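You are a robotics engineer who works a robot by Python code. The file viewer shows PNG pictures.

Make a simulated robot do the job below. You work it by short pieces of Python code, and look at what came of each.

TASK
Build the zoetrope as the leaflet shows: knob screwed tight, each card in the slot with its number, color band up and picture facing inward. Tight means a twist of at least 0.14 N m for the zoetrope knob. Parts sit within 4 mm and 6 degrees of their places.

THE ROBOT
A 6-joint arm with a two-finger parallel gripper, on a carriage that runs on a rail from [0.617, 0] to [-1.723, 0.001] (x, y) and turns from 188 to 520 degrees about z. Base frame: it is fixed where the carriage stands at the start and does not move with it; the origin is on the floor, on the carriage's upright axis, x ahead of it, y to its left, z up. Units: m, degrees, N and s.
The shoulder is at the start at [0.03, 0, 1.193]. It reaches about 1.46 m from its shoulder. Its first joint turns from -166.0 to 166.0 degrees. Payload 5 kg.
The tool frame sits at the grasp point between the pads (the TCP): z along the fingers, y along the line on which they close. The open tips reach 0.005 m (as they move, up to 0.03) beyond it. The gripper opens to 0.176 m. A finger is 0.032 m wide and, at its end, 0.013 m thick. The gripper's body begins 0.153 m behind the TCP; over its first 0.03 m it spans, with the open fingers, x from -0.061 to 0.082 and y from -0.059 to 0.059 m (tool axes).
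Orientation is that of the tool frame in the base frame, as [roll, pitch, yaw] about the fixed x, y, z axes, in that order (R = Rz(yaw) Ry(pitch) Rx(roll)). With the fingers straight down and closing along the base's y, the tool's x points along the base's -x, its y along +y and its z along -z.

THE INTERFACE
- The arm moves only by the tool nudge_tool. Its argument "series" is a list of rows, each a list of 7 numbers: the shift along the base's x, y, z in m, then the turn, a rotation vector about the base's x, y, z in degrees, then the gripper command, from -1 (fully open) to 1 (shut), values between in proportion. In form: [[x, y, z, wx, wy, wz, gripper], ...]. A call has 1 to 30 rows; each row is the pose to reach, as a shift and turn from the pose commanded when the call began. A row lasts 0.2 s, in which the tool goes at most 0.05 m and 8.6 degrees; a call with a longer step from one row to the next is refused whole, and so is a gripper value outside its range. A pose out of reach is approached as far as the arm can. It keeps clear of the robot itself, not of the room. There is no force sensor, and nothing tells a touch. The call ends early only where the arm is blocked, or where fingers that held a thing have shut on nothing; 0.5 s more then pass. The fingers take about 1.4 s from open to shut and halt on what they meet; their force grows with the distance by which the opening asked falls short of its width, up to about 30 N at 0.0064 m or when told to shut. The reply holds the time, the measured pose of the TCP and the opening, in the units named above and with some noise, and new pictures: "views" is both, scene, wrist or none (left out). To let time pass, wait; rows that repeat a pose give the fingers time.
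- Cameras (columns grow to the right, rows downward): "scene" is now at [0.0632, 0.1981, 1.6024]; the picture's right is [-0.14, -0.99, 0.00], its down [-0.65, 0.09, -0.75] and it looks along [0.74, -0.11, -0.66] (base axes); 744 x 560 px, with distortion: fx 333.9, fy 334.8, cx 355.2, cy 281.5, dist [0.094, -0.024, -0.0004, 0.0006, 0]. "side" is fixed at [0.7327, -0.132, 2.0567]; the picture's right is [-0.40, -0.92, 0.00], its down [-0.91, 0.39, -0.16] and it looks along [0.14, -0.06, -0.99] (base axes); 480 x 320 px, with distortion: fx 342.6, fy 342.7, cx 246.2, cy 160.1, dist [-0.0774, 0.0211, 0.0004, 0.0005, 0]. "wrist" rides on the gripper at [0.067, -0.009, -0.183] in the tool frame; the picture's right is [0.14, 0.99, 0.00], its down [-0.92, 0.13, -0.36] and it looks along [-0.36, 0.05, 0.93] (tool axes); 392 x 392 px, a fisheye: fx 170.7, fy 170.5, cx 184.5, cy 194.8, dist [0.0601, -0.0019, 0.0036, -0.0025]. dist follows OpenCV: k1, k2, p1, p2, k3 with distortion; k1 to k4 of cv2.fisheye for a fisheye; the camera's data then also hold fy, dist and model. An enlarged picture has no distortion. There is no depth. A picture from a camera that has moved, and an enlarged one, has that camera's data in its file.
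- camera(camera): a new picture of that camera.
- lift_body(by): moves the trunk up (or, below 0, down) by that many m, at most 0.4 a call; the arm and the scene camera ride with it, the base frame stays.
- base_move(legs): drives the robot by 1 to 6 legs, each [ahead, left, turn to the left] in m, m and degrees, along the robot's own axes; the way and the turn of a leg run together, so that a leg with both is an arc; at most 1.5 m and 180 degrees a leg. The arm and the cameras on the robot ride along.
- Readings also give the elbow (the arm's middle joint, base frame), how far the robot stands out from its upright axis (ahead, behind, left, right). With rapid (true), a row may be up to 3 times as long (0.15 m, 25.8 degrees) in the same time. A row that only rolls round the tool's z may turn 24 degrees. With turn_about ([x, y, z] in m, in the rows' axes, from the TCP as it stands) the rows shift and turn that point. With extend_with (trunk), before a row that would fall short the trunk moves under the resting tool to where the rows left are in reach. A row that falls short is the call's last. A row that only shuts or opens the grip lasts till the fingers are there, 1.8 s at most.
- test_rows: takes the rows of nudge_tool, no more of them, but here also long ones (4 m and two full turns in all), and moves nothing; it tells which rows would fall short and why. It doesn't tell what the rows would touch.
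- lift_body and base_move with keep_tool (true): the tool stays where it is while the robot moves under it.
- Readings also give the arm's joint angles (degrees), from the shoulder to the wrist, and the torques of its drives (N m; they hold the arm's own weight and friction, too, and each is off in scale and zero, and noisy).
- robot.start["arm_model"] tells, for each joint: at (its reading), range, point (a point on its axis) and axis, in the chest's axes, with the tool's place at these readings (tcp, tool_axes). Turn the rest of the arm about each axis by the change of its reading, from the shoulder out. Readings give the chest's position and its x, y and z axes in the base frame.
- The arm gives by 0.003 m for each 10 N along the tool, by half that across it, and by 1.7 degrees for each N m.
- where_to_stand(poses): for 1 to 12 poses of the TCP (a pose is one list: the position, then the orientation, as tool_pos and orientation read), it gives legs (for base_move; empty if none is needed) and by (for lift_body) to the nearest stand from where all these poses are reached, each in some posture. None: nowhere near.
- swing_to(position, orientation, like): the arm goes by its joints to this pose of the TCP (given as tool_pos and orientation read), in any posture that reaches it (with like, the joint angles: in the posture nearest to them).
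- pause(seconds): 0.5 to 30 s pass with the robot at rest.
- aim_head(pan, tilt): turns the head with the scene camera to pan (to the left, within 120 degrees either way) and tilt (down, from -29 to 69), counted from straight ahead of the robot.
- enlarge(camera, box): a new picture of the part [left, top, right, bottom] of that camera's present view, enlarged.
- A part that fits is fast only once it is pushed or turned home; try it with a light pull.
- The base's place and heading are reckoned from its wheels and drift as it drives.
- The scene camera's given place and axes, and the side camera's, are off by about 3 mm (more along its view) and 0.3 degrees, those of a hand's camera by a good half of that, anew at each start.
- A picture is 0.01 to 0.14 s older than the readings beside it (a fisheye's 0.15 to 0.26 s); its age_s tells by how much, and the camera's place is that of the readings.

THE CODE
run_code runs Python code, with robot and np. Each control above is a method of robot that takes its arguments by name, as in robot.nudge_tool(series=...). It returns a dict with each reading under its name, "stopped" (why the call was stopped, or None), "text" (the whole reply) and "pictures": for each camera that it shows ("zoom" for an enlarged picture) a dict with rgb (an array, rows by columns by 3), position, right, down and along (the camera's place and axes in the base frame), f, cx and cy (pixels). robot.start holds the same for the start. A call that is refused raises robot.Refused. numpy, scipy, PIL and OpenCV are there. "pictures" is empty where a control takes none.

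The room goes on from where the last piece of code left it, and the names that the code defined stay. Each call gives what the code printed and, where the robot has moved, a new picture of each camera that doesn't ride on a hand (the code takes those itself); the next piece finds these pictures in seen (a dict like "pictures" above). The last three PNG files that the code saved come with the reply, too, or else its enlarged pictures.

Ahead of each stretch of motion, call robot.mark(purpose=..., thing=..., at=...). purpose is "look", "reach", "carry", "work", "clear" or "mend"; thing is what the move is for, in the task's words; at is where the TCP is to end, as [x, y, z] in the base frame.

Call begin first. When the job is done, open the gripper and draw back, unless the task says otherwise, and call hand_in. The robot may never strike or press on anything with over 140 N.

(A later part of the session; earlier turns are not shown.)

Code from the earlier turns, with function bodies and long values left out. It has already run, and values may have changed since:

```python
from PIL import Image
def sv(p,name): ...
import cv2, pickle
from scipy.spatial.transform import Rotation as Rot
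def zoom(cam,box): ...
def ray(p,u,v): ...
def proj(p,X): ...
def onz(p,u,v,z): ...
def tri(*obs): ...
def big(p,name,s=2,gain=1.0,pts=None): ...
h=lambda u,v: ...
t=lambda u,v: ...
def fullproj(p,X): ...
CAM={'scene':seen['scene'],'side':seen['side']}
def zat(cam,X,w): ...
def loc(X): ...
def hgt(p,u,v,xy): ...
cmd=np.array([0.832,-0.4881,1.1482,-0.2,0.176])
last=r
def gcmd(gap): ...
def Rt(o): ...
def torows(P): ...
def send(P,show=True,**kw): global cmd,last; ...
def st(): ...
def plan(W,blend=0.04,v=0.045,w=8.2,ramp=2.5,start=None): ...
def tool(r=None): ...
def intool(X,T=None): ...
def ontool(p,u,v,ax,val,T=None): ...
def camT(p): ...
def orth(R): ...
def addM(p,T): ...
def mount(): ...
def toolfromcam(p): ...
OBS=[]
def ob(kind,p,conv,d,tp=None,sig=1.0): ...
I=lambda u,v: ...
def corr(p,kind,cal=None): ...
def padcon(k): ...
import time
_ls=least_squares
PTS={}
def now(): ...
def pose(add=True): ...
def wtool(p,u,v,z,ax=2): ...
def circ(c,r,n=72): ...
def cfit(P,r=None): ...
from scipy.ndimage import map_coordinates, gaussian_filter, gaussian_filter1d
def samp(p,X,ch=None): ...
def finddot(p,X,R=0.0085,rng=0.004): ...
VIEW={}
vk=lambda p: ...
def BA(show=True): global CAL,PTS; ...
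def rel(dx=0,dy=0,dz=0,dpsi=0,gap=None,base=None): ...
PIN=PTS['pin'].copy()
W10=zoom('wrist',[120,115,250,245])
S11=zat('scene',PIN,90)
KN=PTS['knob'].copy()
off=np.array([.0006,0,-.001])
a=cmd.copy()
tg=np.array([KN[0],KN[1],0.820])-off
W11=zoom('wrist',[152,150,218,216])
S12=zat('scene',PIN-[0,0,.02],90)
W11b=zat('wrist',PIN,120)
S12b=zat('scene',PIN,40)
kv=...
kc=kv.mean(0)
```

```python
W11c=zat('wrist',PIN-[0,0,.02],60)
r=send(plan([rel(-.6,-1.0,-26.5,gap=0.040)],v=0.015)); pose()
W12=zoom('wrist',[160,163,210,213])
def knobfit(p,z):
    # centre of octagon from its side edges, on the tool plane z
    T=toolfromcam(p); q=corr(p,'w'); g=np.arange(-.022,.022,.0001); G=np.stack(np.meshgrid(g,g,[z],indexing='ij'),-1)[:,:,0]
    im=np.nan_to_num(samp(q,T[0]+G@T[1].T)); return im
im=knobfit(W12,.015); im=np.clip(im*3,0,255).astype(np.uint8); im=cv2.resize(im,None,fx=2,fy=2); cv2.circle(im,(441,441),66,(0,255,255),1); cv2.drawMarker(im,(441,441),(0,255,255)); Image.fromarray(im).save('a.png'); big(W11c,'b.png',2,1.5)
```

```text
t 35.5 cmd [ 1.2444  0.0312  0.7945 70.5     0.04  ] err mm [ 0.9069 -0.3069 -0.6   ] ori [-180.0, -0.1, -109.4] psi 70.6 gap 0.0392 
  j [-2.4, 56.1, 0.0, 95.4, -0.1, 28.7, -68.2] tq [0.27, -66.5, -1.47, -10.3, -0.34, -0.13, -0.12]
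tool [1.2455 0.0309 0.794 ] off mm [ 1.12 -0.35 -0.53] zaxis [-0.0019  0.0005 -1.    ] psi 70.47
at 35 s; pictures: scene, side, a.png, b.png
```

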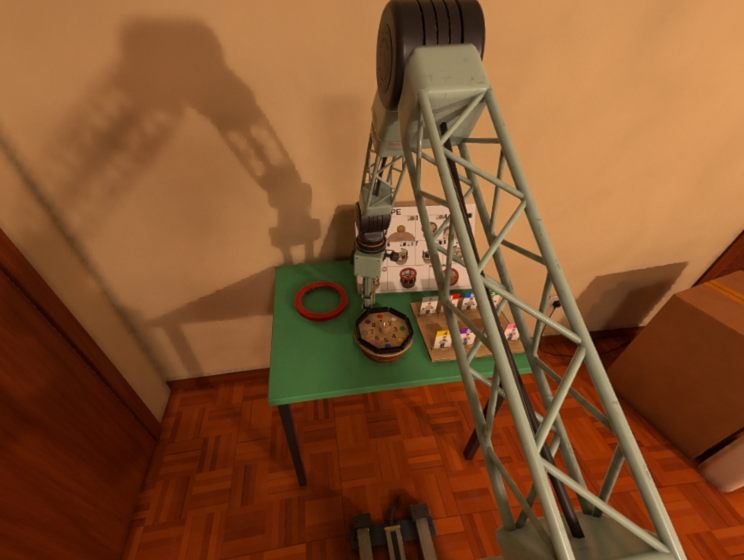

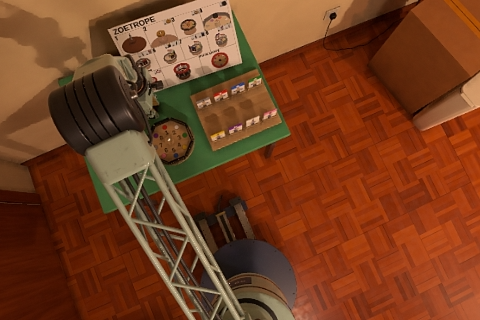

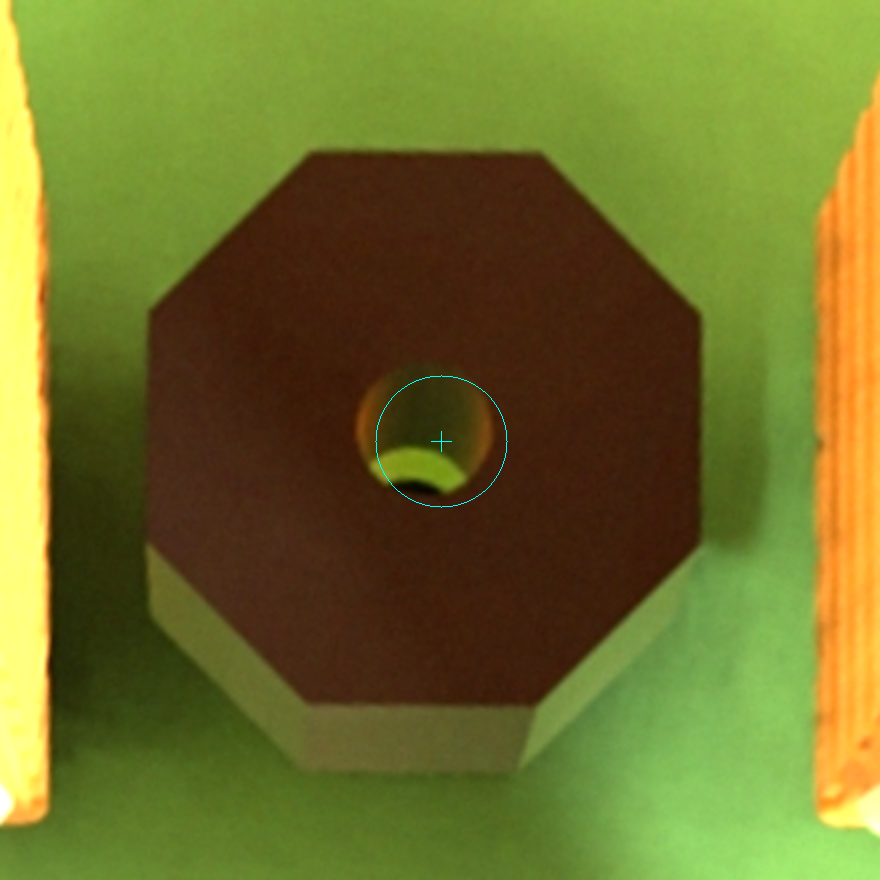

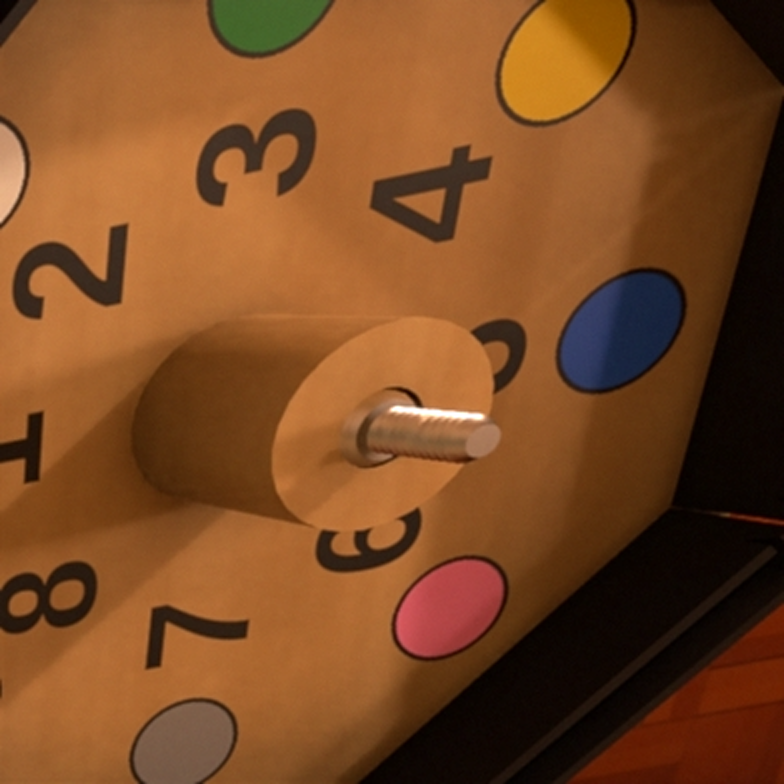

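```python
ob('w',W11c,h,{'pin':(483.5,440.5)},sig=.7); ob('w',W11,h,{'knob':(398.5,358.5)},sig=.7); ob('w',W11b,t,{'rBL':(551,352),'rFL':(933,252)},sig=.6); ob('s',S12b,I,{'pin':(343.5,268.5)},sig=1.5)
r=send([rel(gap=0)])
robot.mark(purpose='carry',thing='knob',at=[float(PIN[0]),float(PIN[1]),0.894])
off=np.array([.0005,0,-.001]); tg=np.array([PIN[0],PIN[1],0.902])-off
a=cmd.copy(); a[2]=0.925; a[3]=100
a0=rel(dz=20)
r=send(plan([a0,a,[tg[0],tg[1],0.925,168,0],[*tg,168,0]],blend=[0.005,0.045,0.023],v=0.04,ramp=3)); pose()
W13=zoom('wrist',[160,163,210,213]); W13b=zoom('wrist',[125,115,245,235]); S13=zat('scene',PIN,62)
big(W13,'a.png',2,2.2); big(W13b,'b.png',2,1.5); big(S13,'c.png',2,1.8)
```

```text
t 36.0 cmd [ 1.2444  0.0312  0.7945 70.5     0.    ] err mm [ 1.0069 -0.2069 -0.5   ] ori [-180.0, -0.1, -109.4] psi 70.6 gap 0.0276 
  j [-2.4, 56.1, 0.0, 95.4, -0.1, 28.7, -68.2] tq [0.35, -65.89, -1.88, -12.43, -0.3, -0.23, -0.38]
t 39.7 cmd [  1.0861   0.0147   0.903  168.       0.    ] err mm [ 0.818  -0.1749 -0.3   ] ori [-179.8, 0.3, -12.0] psi 168.0 gap 0.0276 
  j [-1.4, 40.6, 0.0, 118.1, 0.7, 21.4, -167.5] tq [-0.11, -54.71, -2.32, -9.21, -0.44, -0.07, -0.14]
tool [1.0862 0.0147 0.9022] off mm [ 0.12 -0.01 -0.77] zaxis [-0.0019  0.0033 -1.    ] psi 168.00
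at 40 s; pictures: scene, side, a.png, b.png, c.png
```

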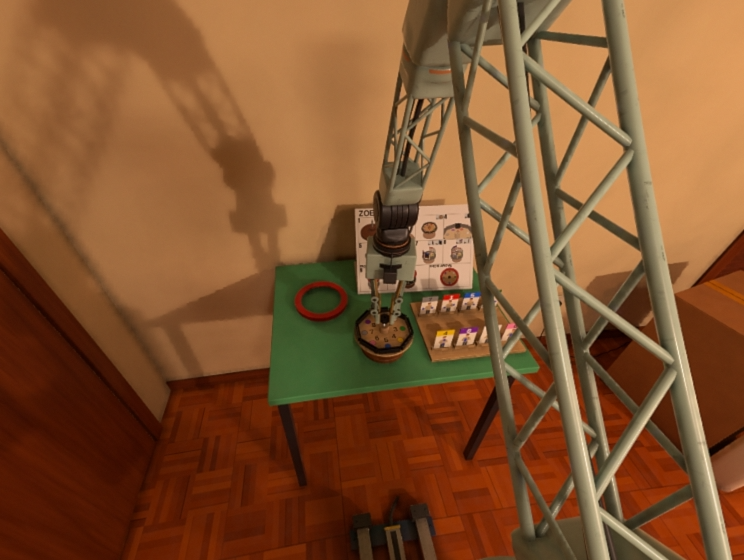

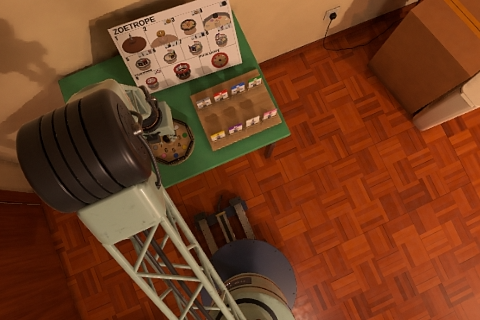

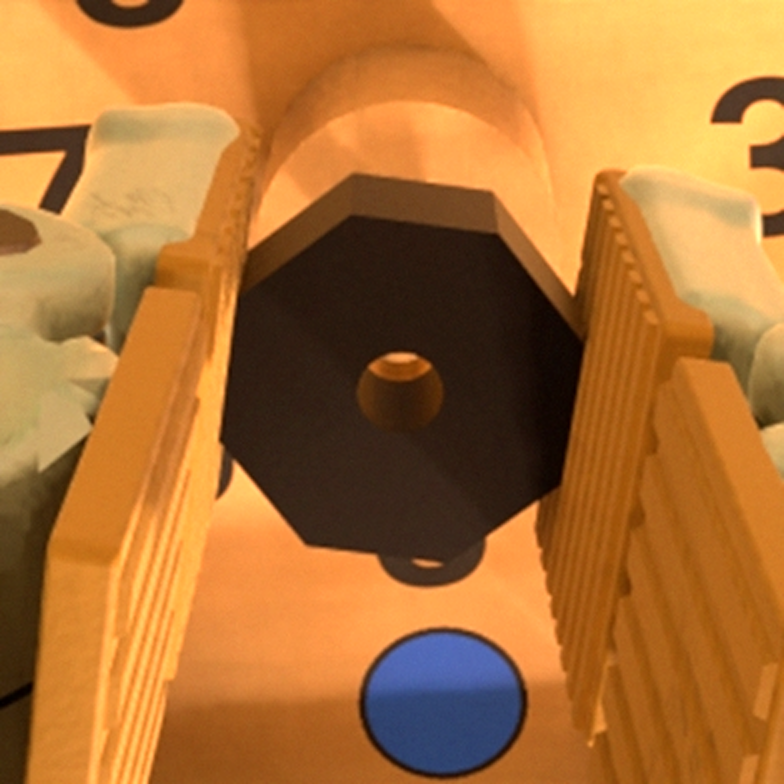

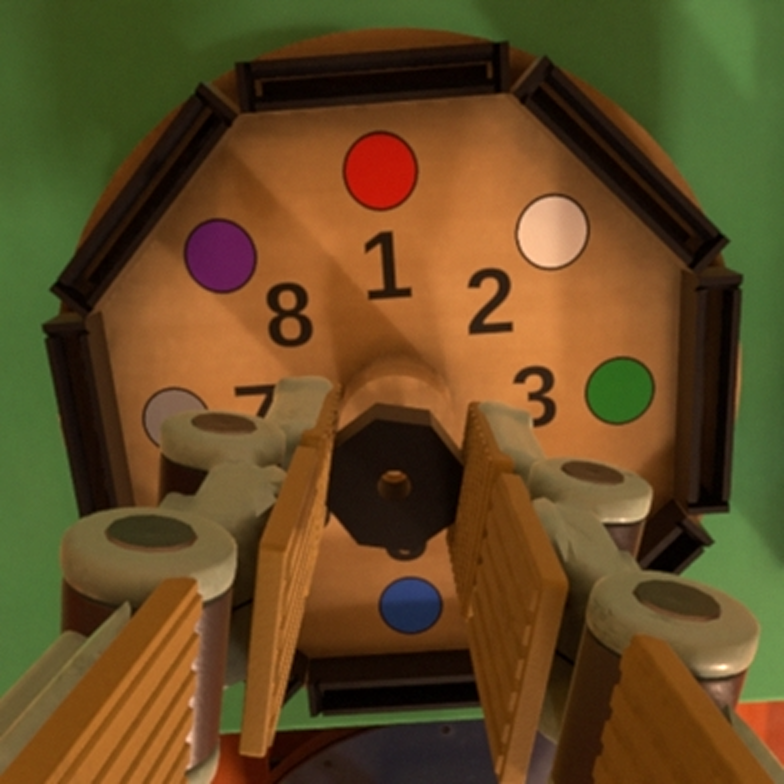

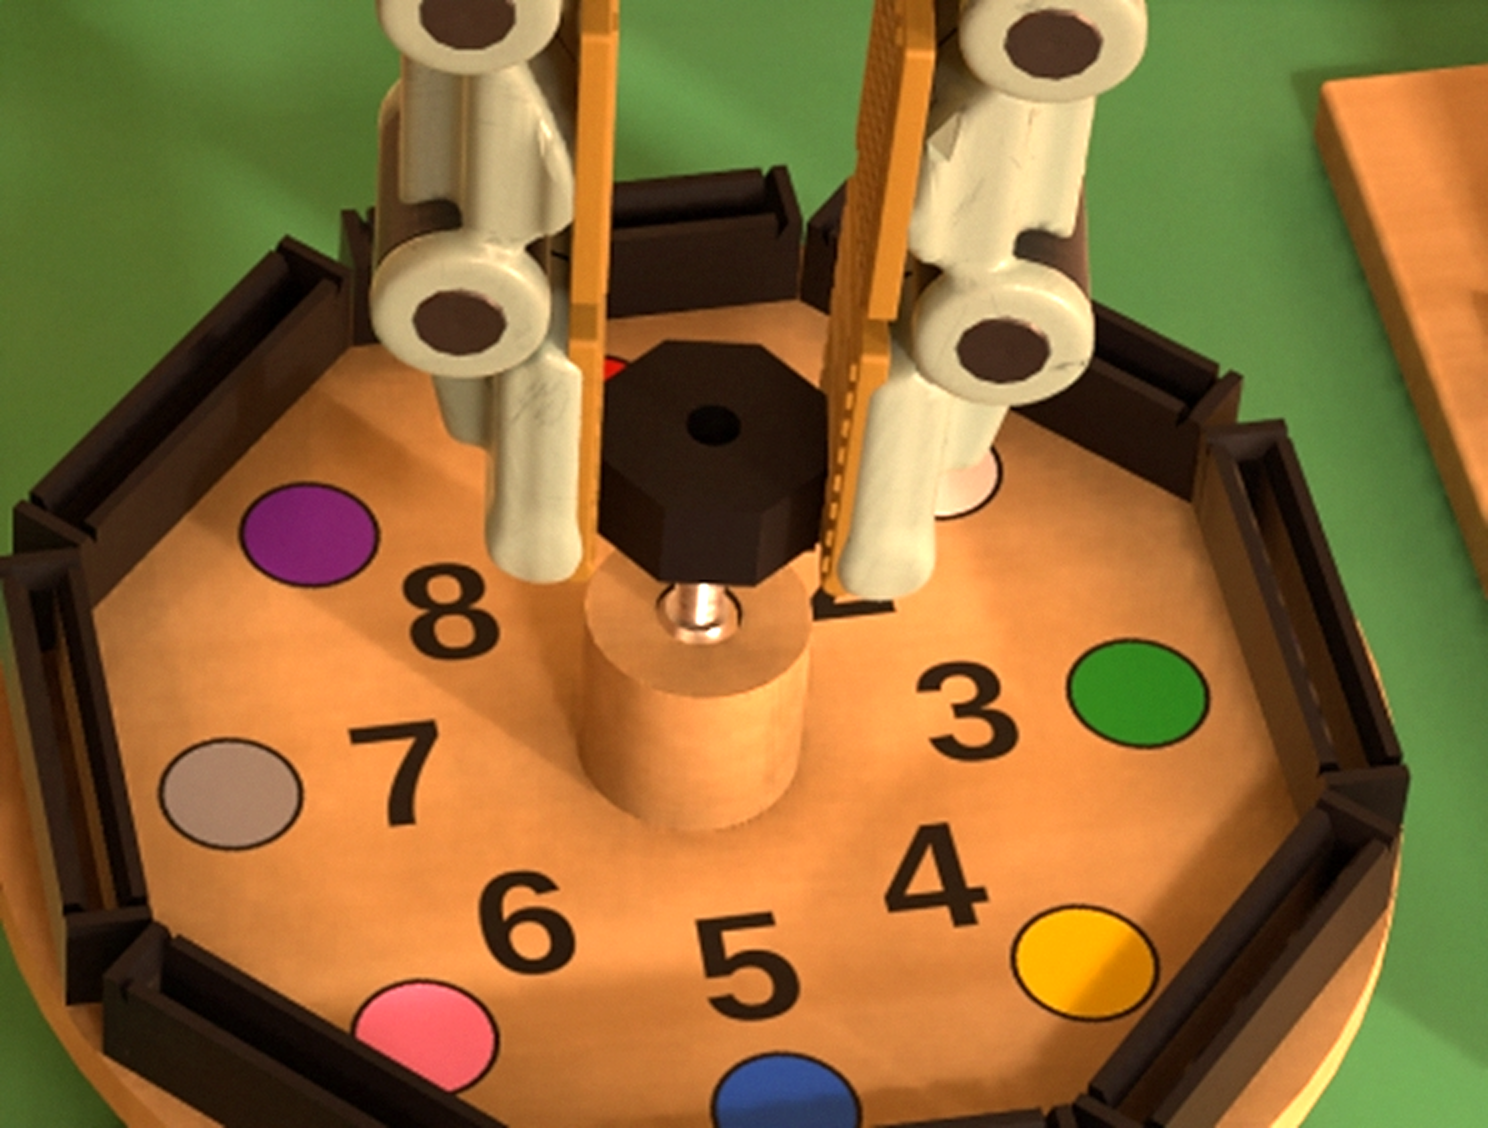

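```python
ob('s',S12,I,{'e1':(330,187),'e2':(445.5,208.5),'e3':(516.5,286.5),'e4':(498.5,379.5),'e7':(204,321),'e8':(231,232)})
ob('s',S13,h,{'e8':(309.5,534),'e7':(231,793.5),'e3':(1138,693),'e4':(1085.5,962.5)}); ob('s',S13,h,{'Tk':(713.5,425)},tp=W13)
ob('w',W13b,h,{'e1':(380.5,170.5),'e2':(552,231.5),'e3':(619.5,390),'e8':(220.5,255.5),'e5':(410.5,605)},sig=.5)
ob('w',W13,h,{'e5':(443.5,702.5)}); ob('w',W13,h,{'Tk':(400.5,392)},tp=W13,sig=.7); ob('w',W11c,h,{'e5':(621,330)},sig=.7)
ob('w',W11b,t,{'e1':(740,526),'e2':(770,450),'e3':(849,398),'e4':(923,416),'e7':(826,593),'e8':(765,580)},sig=.5)
def BA2():
    global mount
    m=_mount(); mount=lambda:m
    return BA()
_mount=mount
sd=BA2(); p_,R_=VIEW[vk(W13)]; print('off',(p_-cmd[:3])*1000)
print('knob-pin',(p_+R_@PTS['Tk']-PTS['pin'])*1000,PTS['Tk'],sd['Tk'],PTS['pin'],sd['pin'],(PTS['e3']+PTS['e7'])/2,(PTS['e1']+PTS['e5'])/2,PTS['T60a'],PTS['knob'],PTS['washer'])
```

```text
w [-0.17 -0.12  0.05] [-1.5 -0.2  0.5] +- [0.09 0.08 0.1 ] [0.4 0.8 1.9]
s [-0.09  0.04 -0.1 ] [ 3.1  1.1 -4. ] +- [0.05 0.09 0.09] [1.5 1.7 1.7]
d [-0.04  0.18 -0.15] [ 0.7 -0.2 -1.7] +- [0.11 0.1  0.12] [2.3 2.4 2.4]
view [1.0868 0.0126 0.9006] z [ 0.002  -0.0023 -1.    ] [-0.1  -0.    0.03] [1.4 0.1 1.5]
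view [1.0726 0.2473 0.8322] z [ 0.0012 -0.0016 -1.    ] [-0.   -0.01  0.03] [ 1.  -0.8 -1.1]
view [1.0858 0.015  0.9062] z [ 0.0005 -0.0007 -1.    ] [ 0.09 -0.05 -0.1 ] [-0.6  0.   0.3]
view [1.246  0.0339 0.8191] z [ 0.0014 -0.0005 -1.    ] [ 0.06 -0.03 -0.11] [-0.8  1.  -0.9]
view [1.0869 0.0146 0.9015] z [-0.0017  0.0034 -1.    ] [ 0.01 -0.01 -0.02] [ 0.7 -0.1 -0.7]
rms 0.46399521187755993 []
off [ 0.7848 -0.102  -1.5108]
knob-pin [-0.9283  0.4744 22.6521] [-0.0011  0.0001  0.0149] [0.3618 0.2096 2.1895] [1.0867 0.0143 0.864 ] [0.4593 0.426  2.115 ] [1.0873 0.014  0.826 ] [1.087  0.014  0.8256] [ 0.016  -0.0309  0.0281] [1.2455 0.0319 0.7788] [ 1.006  -0.0322  0.7693]
at 40 s; pictures: none, as the robot has not moved
```

```python
_wc={}
def wnow():
    if _wc.get('t')!=last['clock']: _wc.update(t=last['clock'],p=now())
    return _wc['p']
def zat(cam,X,w):
    p=CAM[cam] if cam!='wrist' else wnow()
    u,v=fullproj(p,np.array(X,float))[0]; H,W=p['rgb'].shape[:2]; hh=w*H/W
    u=np.clip(u,w/2,W-w/2); v=np.clip(v,hh/2,H-hh/2)
    return zoom(cam,[round(u-w/2),round(v-hh/2),round(u+w/2),round(v+hh/2)])
DC=np.array([1.0871,0.0140,0.8258]); TH=0.1
def dotpos(i,th=None,c=None):
    a=np.radians((TH if th is None else th)-45*(i-1)); return (DC if c is None else c)+0.058*np.array([np.cos(a),np.sin(a),0])
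def drum_scene(search=False,p=None):
    global TH
    p=corr(p or zat('scene',DC,100),'s')
    if search:
        A=np.arange(-180,180,1.); V=samp(p,np.array([dotpos(1,a) for a in A])); N=V/V.sum(1,keepdims=True)
        sc=sum(np.exp(-(np.linalg.norm(np.roll(N,45*(i-1),0)-DCOL[i],axis=1)/.04)**2) for i in (1,3,4,5,6,8)); TH=A[np.argmax(gaussian_filter1d(sc,5,mode='wrap'))]
    F={i:finddot(p,dotpos(i),rng=.003) for i in range(1,9)}; F={i:f[0] for i,f in F.items() if f and f[3]<2.5e-4 and abs(f[1]-.0087)<.0004}
    s=_ls(lambda x:np.concatenate([(dotpos(i,x[2],np.array([x[0],x[1],DC[2]]))-F[i])[:2] for i in F])*1000,[DC[0],DC[1],TH],x_scale=[.001,.001,1])
    TH=s.x[2]; return s.x,list(F),np.std(s.fun)
DCOL={i:(lambda v:v/v.sum())(samp(corr(S12,'s'),dotpos(i)[None]+[0.003,0,0])[0]) for i in range(1,9)}
def wcam(p,T):
    mt,mR=mount(); q=dict(p); R=T[1]@mR; q.update(position=T[0]+T[1]@mt,right=R[:,0],down=R[:,1],along=R[:,2]); return corr(q,'w')
def locate(show=True,c=None):
    w=wnow(); T=toolfromcam(w); O=[]
    for i in range(1,9):
        X=dotpos(i,c=c); uv=fullproj(w,X)[0]
        if uv[1]>280 or np.hypot(*(uv-[185,195]))>165: continue
        p=zat('wrist',X,40); q=corr(p,'w'); f=finddot(q,X,R=.0087,rng=.004)
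        if f and f[3]<1.5e-4 and abs(f[1]-.0087)<.0004: O.append((p,X,proj(q,f[0])[0],i))
    def TT(x): return T[0]+x[:3]/1000,Rot.from_rotvec(np.radians(x[3:])).as_matrix()@T[1]
    s=_ls(lambda x:np.concatenate([(proj(wcam(p,TT(x)),X)[0]-uv)/p['f']/3e-4 for p,X,uv,i in O]+[x[:3]/1.5,x[3:]/.15]),np.zeros(6))
    p_,R_=TT(s.x)
    if show: print('LOC',[o[3] for o in O],'tool',p_,'off',((p_-cmd[:3])*1000).round(2),'z',R_[:,2],'psi %.2f'%np.degrees(np.arctan2(-R_[1,0],-R_[0,0])),'res %.2f'%np.std(s.fun))
    return p_,R_
print(drum_scene()); locate()
r=send([rel(.9,-.5,z) for z in (-1.5,-3.5,-5.5,-7.5)]); print(drum_scene()); locate()
W14=zoom('wrist',[160,163,210,213]); S14=zat('scene',PIN,40)
big(W14,'a.png',2,2.2); big(S14,'c.png',1,1.8)
```

```text
(array([ 1.0875,  0.0141, -0.0738]), [3, 4, 5, 6, 7, 8], np.float64(0.08414340633628291))
LOC [1, 2, 3, 5, 7, 8] tool [1.0868 0.0145 0.9004] off [ 0.74 -0.13 -2.64] z [-0.0026  0.0037 -1.    ] psi 168.03 res 0.37
t 40.8 cmd [  1.087    0.0142   0.8955 168.       0.    ] err mm [ 0.818  -0.3749 -0.4   ] ori [-179.7, 0.3, -12.1] psi 167.9 gap 0.0276 
  j [-1.3, 41.2, 0.0, 118.1, 0.8, 20.9, -167.6] tq [-0.82, -52.41, -3.22, -8.57, -0.31, 0.33, -0.34]
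(array([ 1.0874,  0.0142, -0.0842]), [3, 4, 5, 6, 7, 8], np.float64(0.07919767940834667))
LOC [1, 2, 3, 5, 7, 8] tool [1.0874 0.0135 0.8937] off [ 0.39 -0.64 -1.78] z [-0.002   0.0047 -1.    ] psi 167.98 res 0.41
at 41 s; pictures: scene, side, a.png, c.png
```

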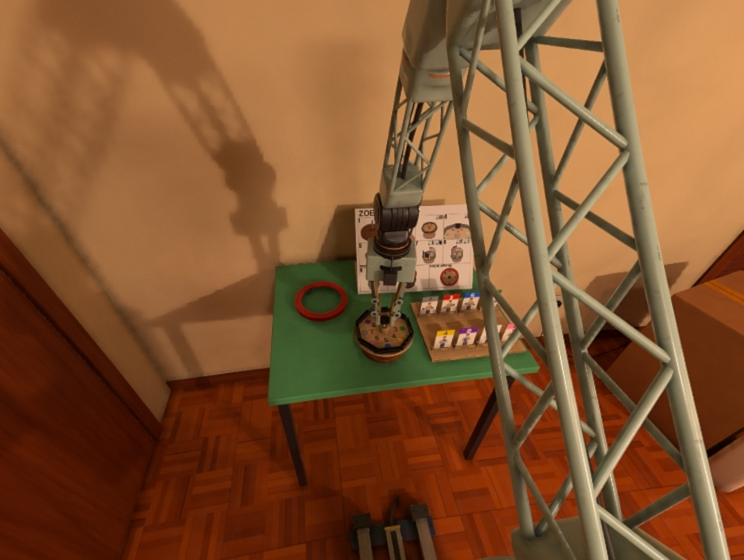

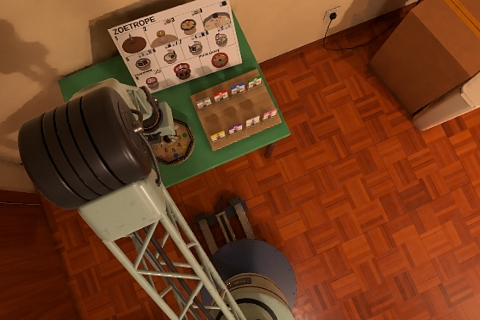

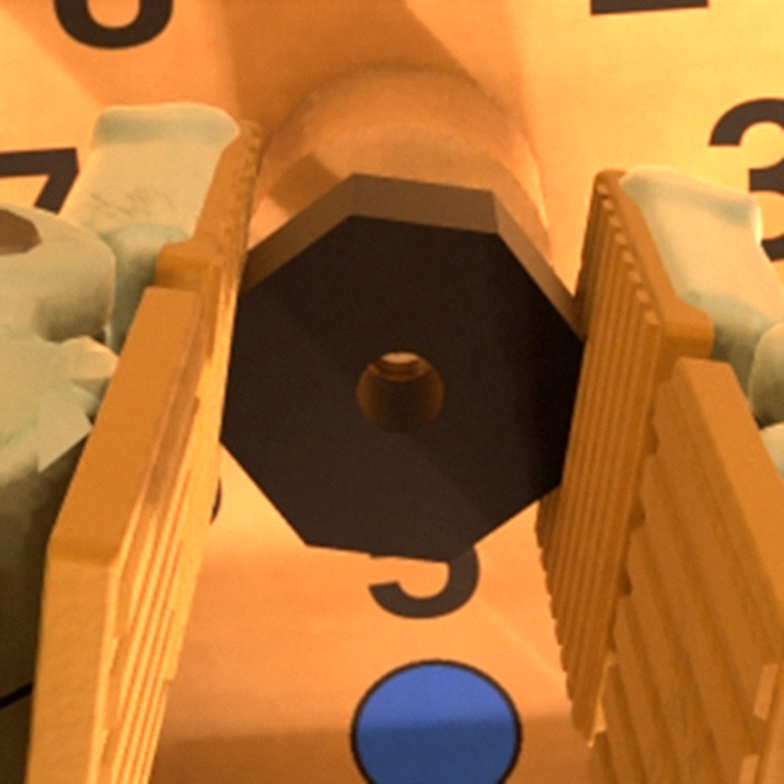

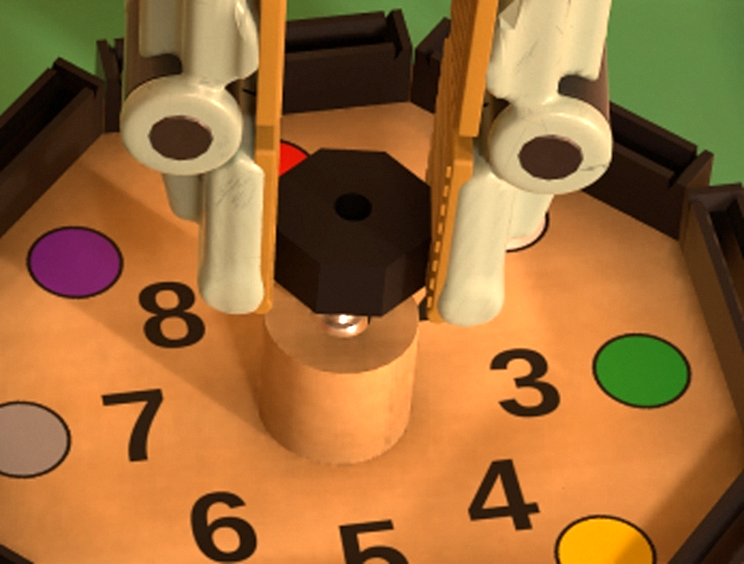

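```python
robot.mark(purpose='work',thing='knob',at=[float(PIN[0]),float(PIN[1]),0.886])
print(hgt(corr(S14,'s'),352,206.5,PIN),hgt(corr(S13,'s'),*h(713.5,425),PIN-[.0009,0,0]))
r=send([rel(0,0.1,z) for z in (-1.5,-3)]); locate()
S15=zat('scene',PIN,40); big(S15,'c.png',1,1.8)
```

```text
[1.0864 0.0141 0.8806] [1.0857 0.0147 0.8867]
t 41.5 cmd [  1.087    0.0143   0.8925 168.       0.    ] err mm [ 1.318  -0.1749 -1.2   ] ori [-179.8, 0.3, -12.1] psi 167.9 gap 0.0276 
  j [-1.3, 41.5, 0.0, 118.0, 0.8, 20.6, -167.6] tq [-0.25, -54.31, -1.89, -9.46, -0.38, 0.14, -0.4]
LOC [1, 2, 3, 5, 7, 8] tool [1.0875 0.0136 0.892 ] off [ 0.48 -0.66 -0.51] z [-0.0032  0.0039 -1.    ] psi 167.95 res 0.34
at 42 s; pictures: scene, side, c.png
```

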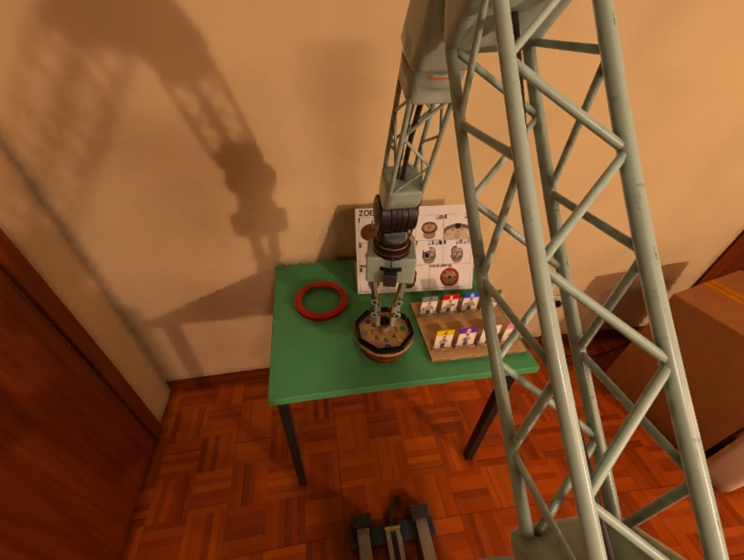

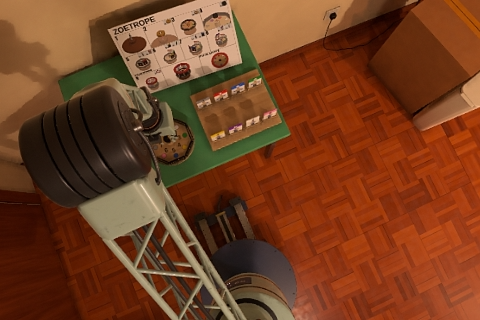

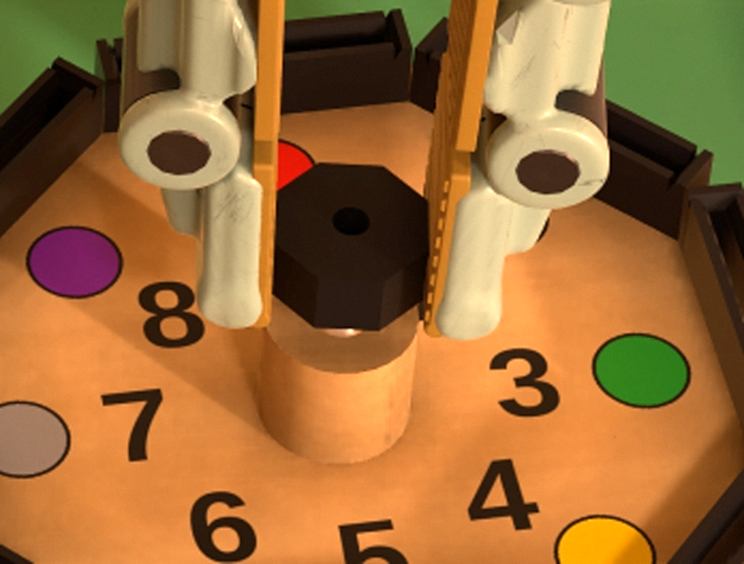

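```python
_wc.clear(); locate(); print(wnow()['age_s'],wnow()['position']); S15=zat('scene',PIN,40); print(hgt(corr(S15,'s'),350,220.5,PIN))
time.sleep(0.5); _wc.clear(); locate(); print(wnow()['position'])
```

```text
LOC [1, 2, 3, 5, 7, 8] tool [1.0875 0.0136 0.892 ] off [ 0.47 -0.67 -0.53] z [-0.0032  0.0039 -1.    ] psi 167.95 res 0.35
0.227 [1.1552 0.0097 1.0748]
[1.0864 0.014  0.8768]
LOC [1, 2, 3, 5, 7, 8] tool [1.0875 0.0136 0.892 ] off [ 0.48 -0.67 -0.53] z [-0.0032  0.0039 -1.    ] psi 167.95 res 0.35
[1.1552 0.0097 1.0748]
at 42 s; pictures: 189_zoom.png, 190_zoom.png, 191_zoom.png
```

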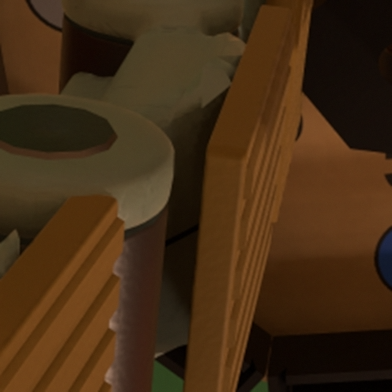

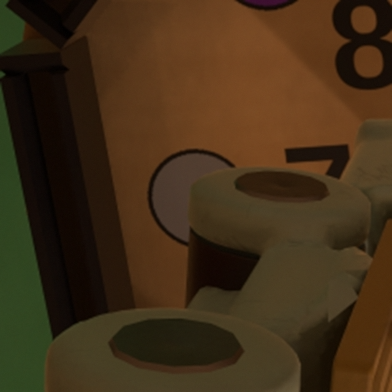

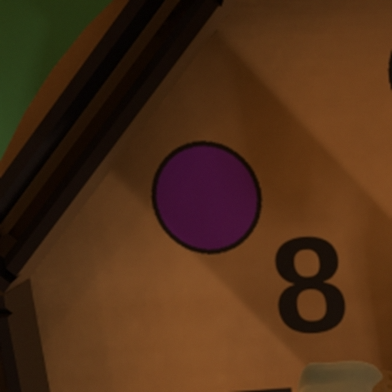

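```python
r=send([rel(0,0,z) for z in (-2,-3.4,-3.5)]); locate()
S16=zat('scene',PIN,40); big(S16,'c.png',1,1.8)
def shift(a,b,box,rng=60):
    A=np.asarray(a['rgb']).astype(np.float32);B=np.asarray(b['rgb']).astype(np.float32); l,t_,r_,bo=box
    l0,t0=max(l-rng,0),max(t_-rng,0); m=cv2.matchTemplate(B[t0:bo+rng,l0:r_+rng],A[t_:bo,l:r_],cv2.TM_CCOEFF_NORMED); j,i=np.unravel_index(m.argmax(),m.shape)
    sp=lambda a,b,c:.5*(a-c)/(a-2*b+c)
    return np.array([i+l0-l+sp(*m[j,i-1:i+2]),j+t0-t_+sp(*m[j-1:j+2,i])]),m.max()
print('finger',shift(S15,S16,(135,115,225,185)),'knob',shift(S15,S16,(310,180,400,260)))
```

```text
t 42.3 cmd [  1.087    0.0143   0.889  168.       0.    ] err mm [ 0.518  -0.3749  1.9   ] ori [-179.8, -0.1, -12.0] psi 168.0 gap 0.0276 
  j [-1.4, 41.6, 0.0, 118.2, 0.4, 20.0, -167.2] tq [1.28, -50.64, -1.4, -5.89, -0.46, 1.32, -0.1]
LOC [1, 2, 3, 5, 8] tool [1.0877 0.014  0.8878] off [ 0.76 -0.32 -1.22] z [ 0.0022  0.0039 -1.    ] psi 167.95 res 0.41
finger (array([-2.7383,  8.7821]), np.float32(0.99641395)) knob (array([-2.7717,  8.1415]), np.float32(0.953436))
at 42 s; pictures: scene, side, c.png
```

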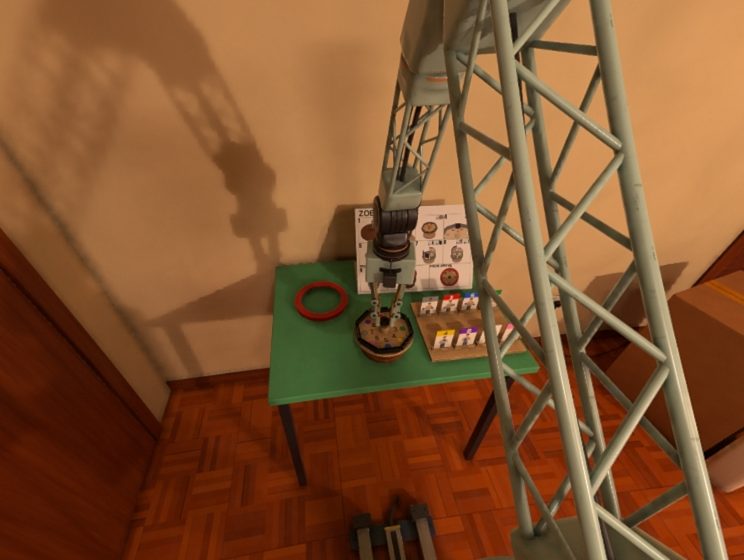

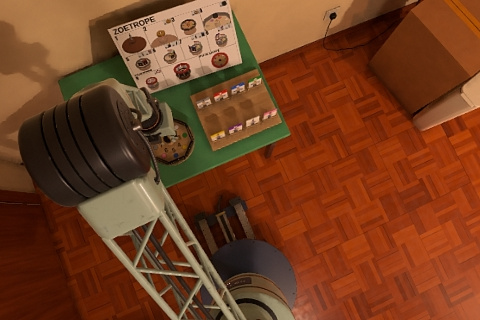

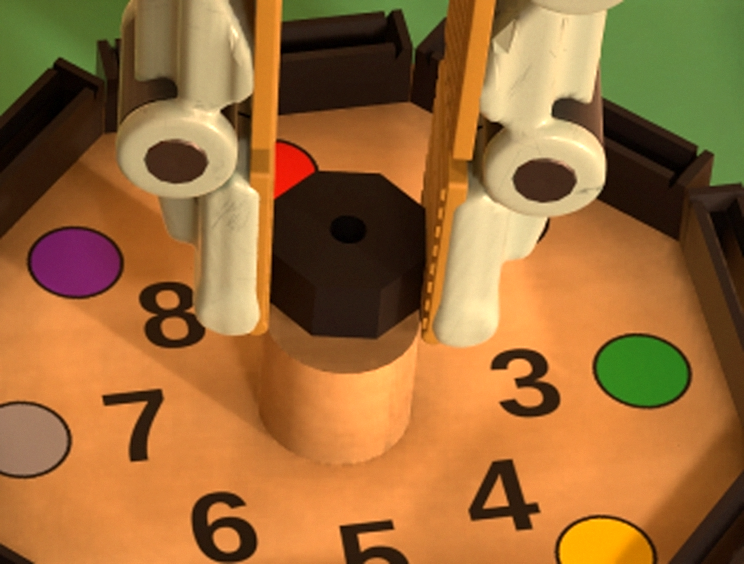

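```python
def tx(psi): a=np.radians(psi); return -np.array([np.cos(a),np.sin(a),0])
def ty(psi): a=np.radians(psi); return np.array([-np.sin(a),np.cos(a),0])
def screwrows(angs,dz,kx):
    P=[]
    for a in angs:
        p=cmd.copy(); p[3]+=a; p[:3]+=kx*(tx(cmd[3])-tx(p[3])); p[2]+=dz/1000*a/angs[-1]; P.append(p)
    return P
ST0=zat('scene',[1.03,0.03,0.775],62)
try:
    r=send(screwrows([-8,-24,-46,-69,-92,-115,-138,-160,-175,-180],-0.8,-0.001))
except robot.Refused as e:
    print('refused',e)
print(drum_scene()); locate()
S17=zat('scene',PIN,40); big(S17,'c.png',1,1.8); print('knob',shift(S16,S17,(310,190,400,270)))
W17=zoom('wrist',[160,163,210,213]); big(W17,'a.png',2,2.2)
ST1=zat('scene',[1.03,0.03,0.775],62); Image.fromarray(np.clip(np.hstack([ST0['rgb'],ST1['rgb']])*2.5,0,255).astype(np.uint8)).save('b.png')
```

```text
t 45.0 cmd [  1.085    0.0147   0.8882 -12.       0.    ] err mm [ 0.5743 -1.0907  0.5   ] ori [-179.7, 0.2, 168.1] psi -11.9 gap 0.0276 
  j [-1.6, 41.6, 0.0, 118.5, -0.6, 19.8, 14.0] tq [0.36, -50.65, -1.97, -3.54, -1.69, 0.88, 0.54]
(array([ 1.0877,  0.0138, -0.0915]), [3, 4, 5, 6, 7, 8], np.float64(0.07989793179769386))
LOC [1, 4, 5, 6, 7] tool [1.0861 0.0147 0.8872] off [ 1.11  0.01 -1.02] z [-0.0001 -0.0048 -1.    ] psi -10.43 res 2.42
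knob (array([-0.0324,  1.9119]), np.float32(0.9429829))
at 45 s; pictures: scene, side, c.png, a.png, b.png
```

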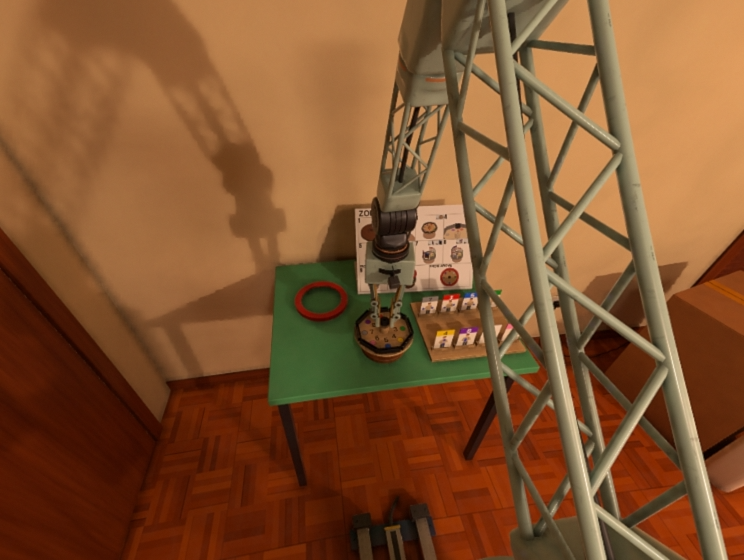

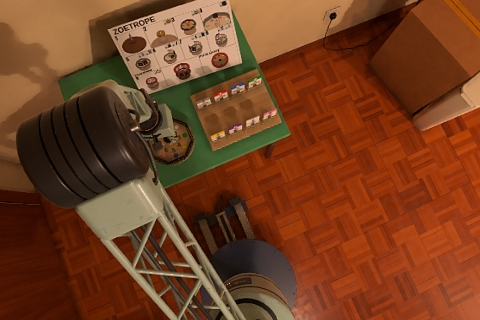

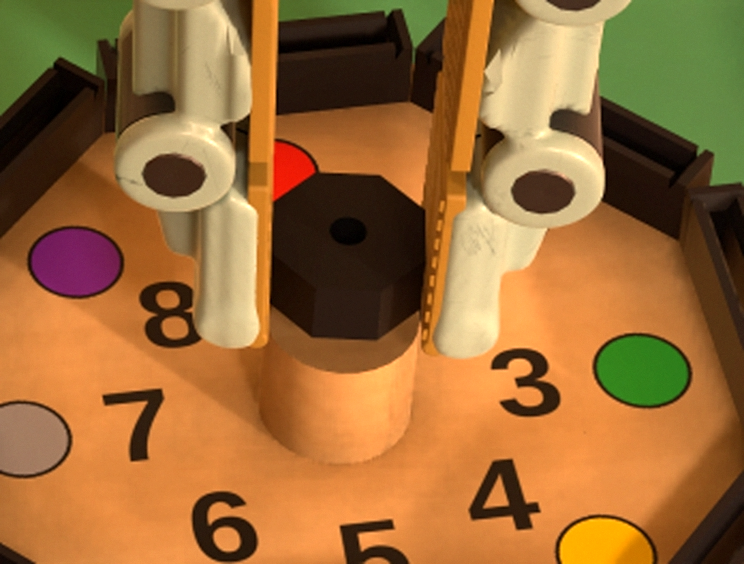

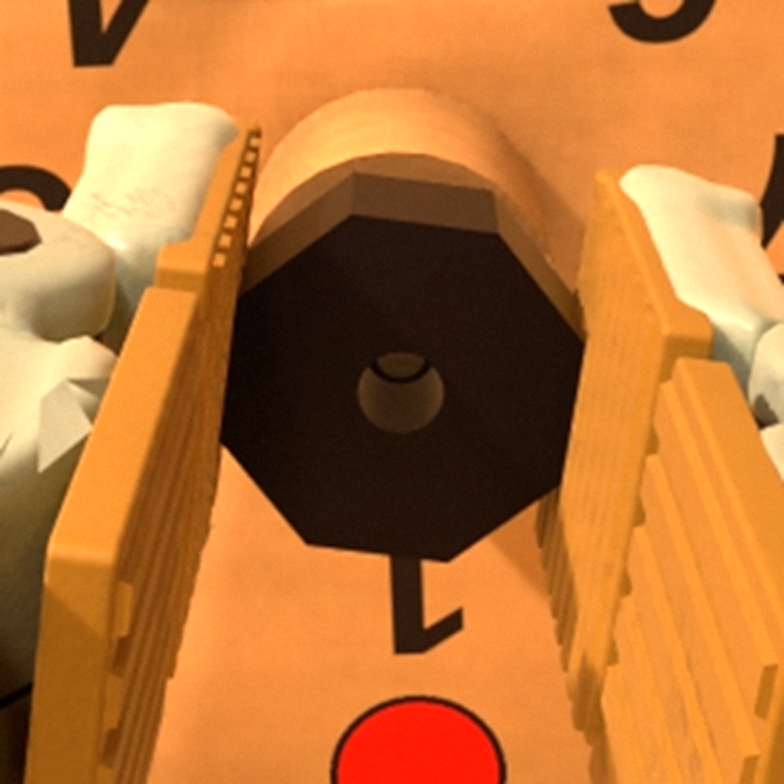

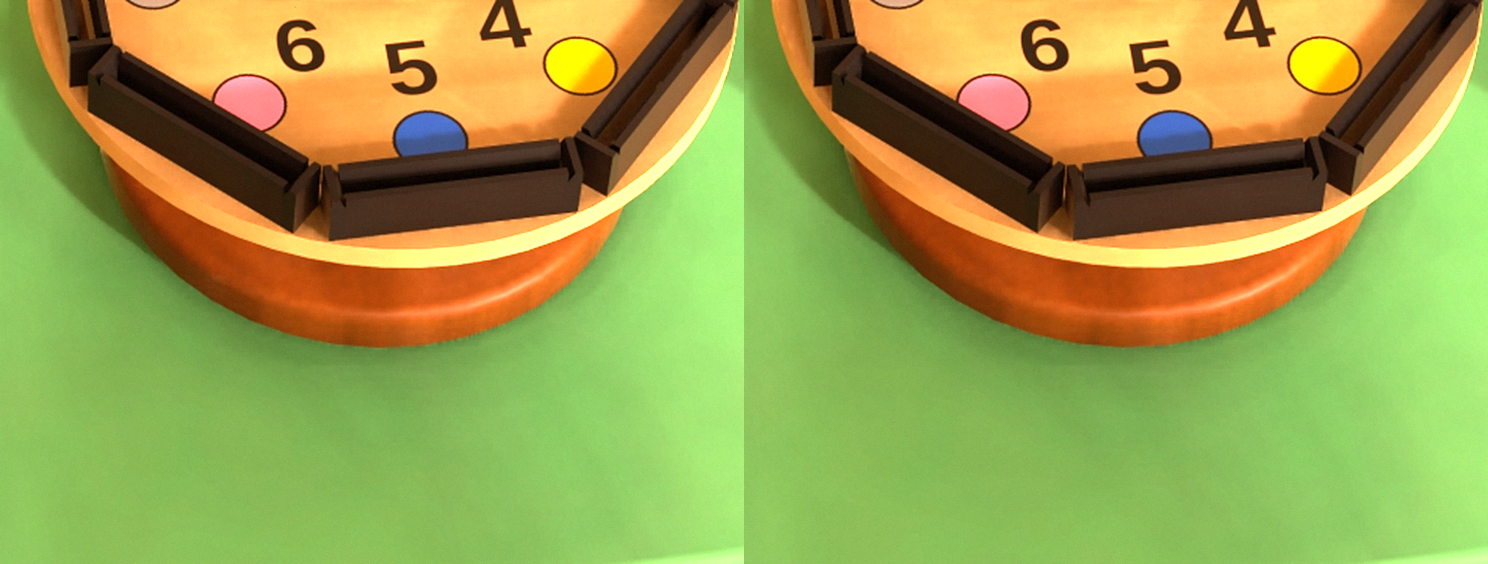

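```python
r=send(screwrows([-8,-26,-49,-72,-95,-118,-138,-147,-148],-0.2,-0.001)); locate()
W18=zoom('wrist',[160,163,210,213])
r=send([rel(gap=0.044)],show=False)
# wind back, centring the hand on the pin
tgt=np.array([1.0863,0.0144,cmd[2]+0.0012]); c0_=cmd.copy(); angs=[10,30,53.5,77,100.5,124,147.5,171,194.5,218,241.5,265,288,308,315]
r=send([np.r_[c0_[:3]+(tgt-c0_[:3])*min(1,a/200),c0_[3]+a,0.044] for a in angs]); print(drum_scene()); locate()
S19=zat('scene',PIN,40); big(S19,'c.png',1,1.8); print('knob',shift(S16,S19,(322,208,376,250)))
W19=zoom('wrist',[160,163,210,213]); Image.fromarray(cv2.resize(np.clip(np.hstack([W18['rgb'],W19['rgb']])*2.5,0,255).astype(np.uint8),None,fx=2,fy=2,interpolation=cv2.INTER_CUBIC)).save('b.png')
```

```text
t 47.3 cmd [   1.0869    0.0148    0.888  -160.        0.    ] err mm [ 1.6564 -0.2248  0.6   ] ori [-179.9, 0.0, 20.0] psi -160.0 gap 0.0276 
  j [-1.5, 41.8, 0.0, 118.1, 0.2, 20.2, 161.1] tq [-0.43, -51.78, -2.18, -8.63, -0.3, 0.21, -0.24]
LOC [1, 2, 4, 7, 8] tool [1.0879 0.0144 0.8867] off [ 0.93 -0.43 -1.3 ] z [-0.0023  0.0023 -1.    ] psi -158.73 res 2.27
t 52.3 cmd [  1.0863   0.0144   0.8892 155.       0.044 ] err mm [ 0.8 -0.5  0.1] ori [-179.9, 0.0, -24.5] psi 155.5 gap 0.0437 
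  j [-1.3, 41.6, 0.0, 118.3, 0.3, 20.0, -154.6] tq [0.32, -54.98, -4.16, -8.14, -0.48, -0.14, -0.57]
(array([ 1.0875,  0.0141, -0.0882]), [3, 4, 5, 6, 7, 8], np.float64(0.072296133653926))
LOC [1, 2, 3, 5, 6, 8] tool [1.0864 0.0134 0.8866] off [ 0.06 -1.01 -2.58] z [-0.0013 -0.0008 -1.    ] psi 152.74 res 4.11
knob (array([-1.0572,  3.4388]), np.float32(0.9684574))
at 52 s; pictures: scene, side, c.png, b.png
```

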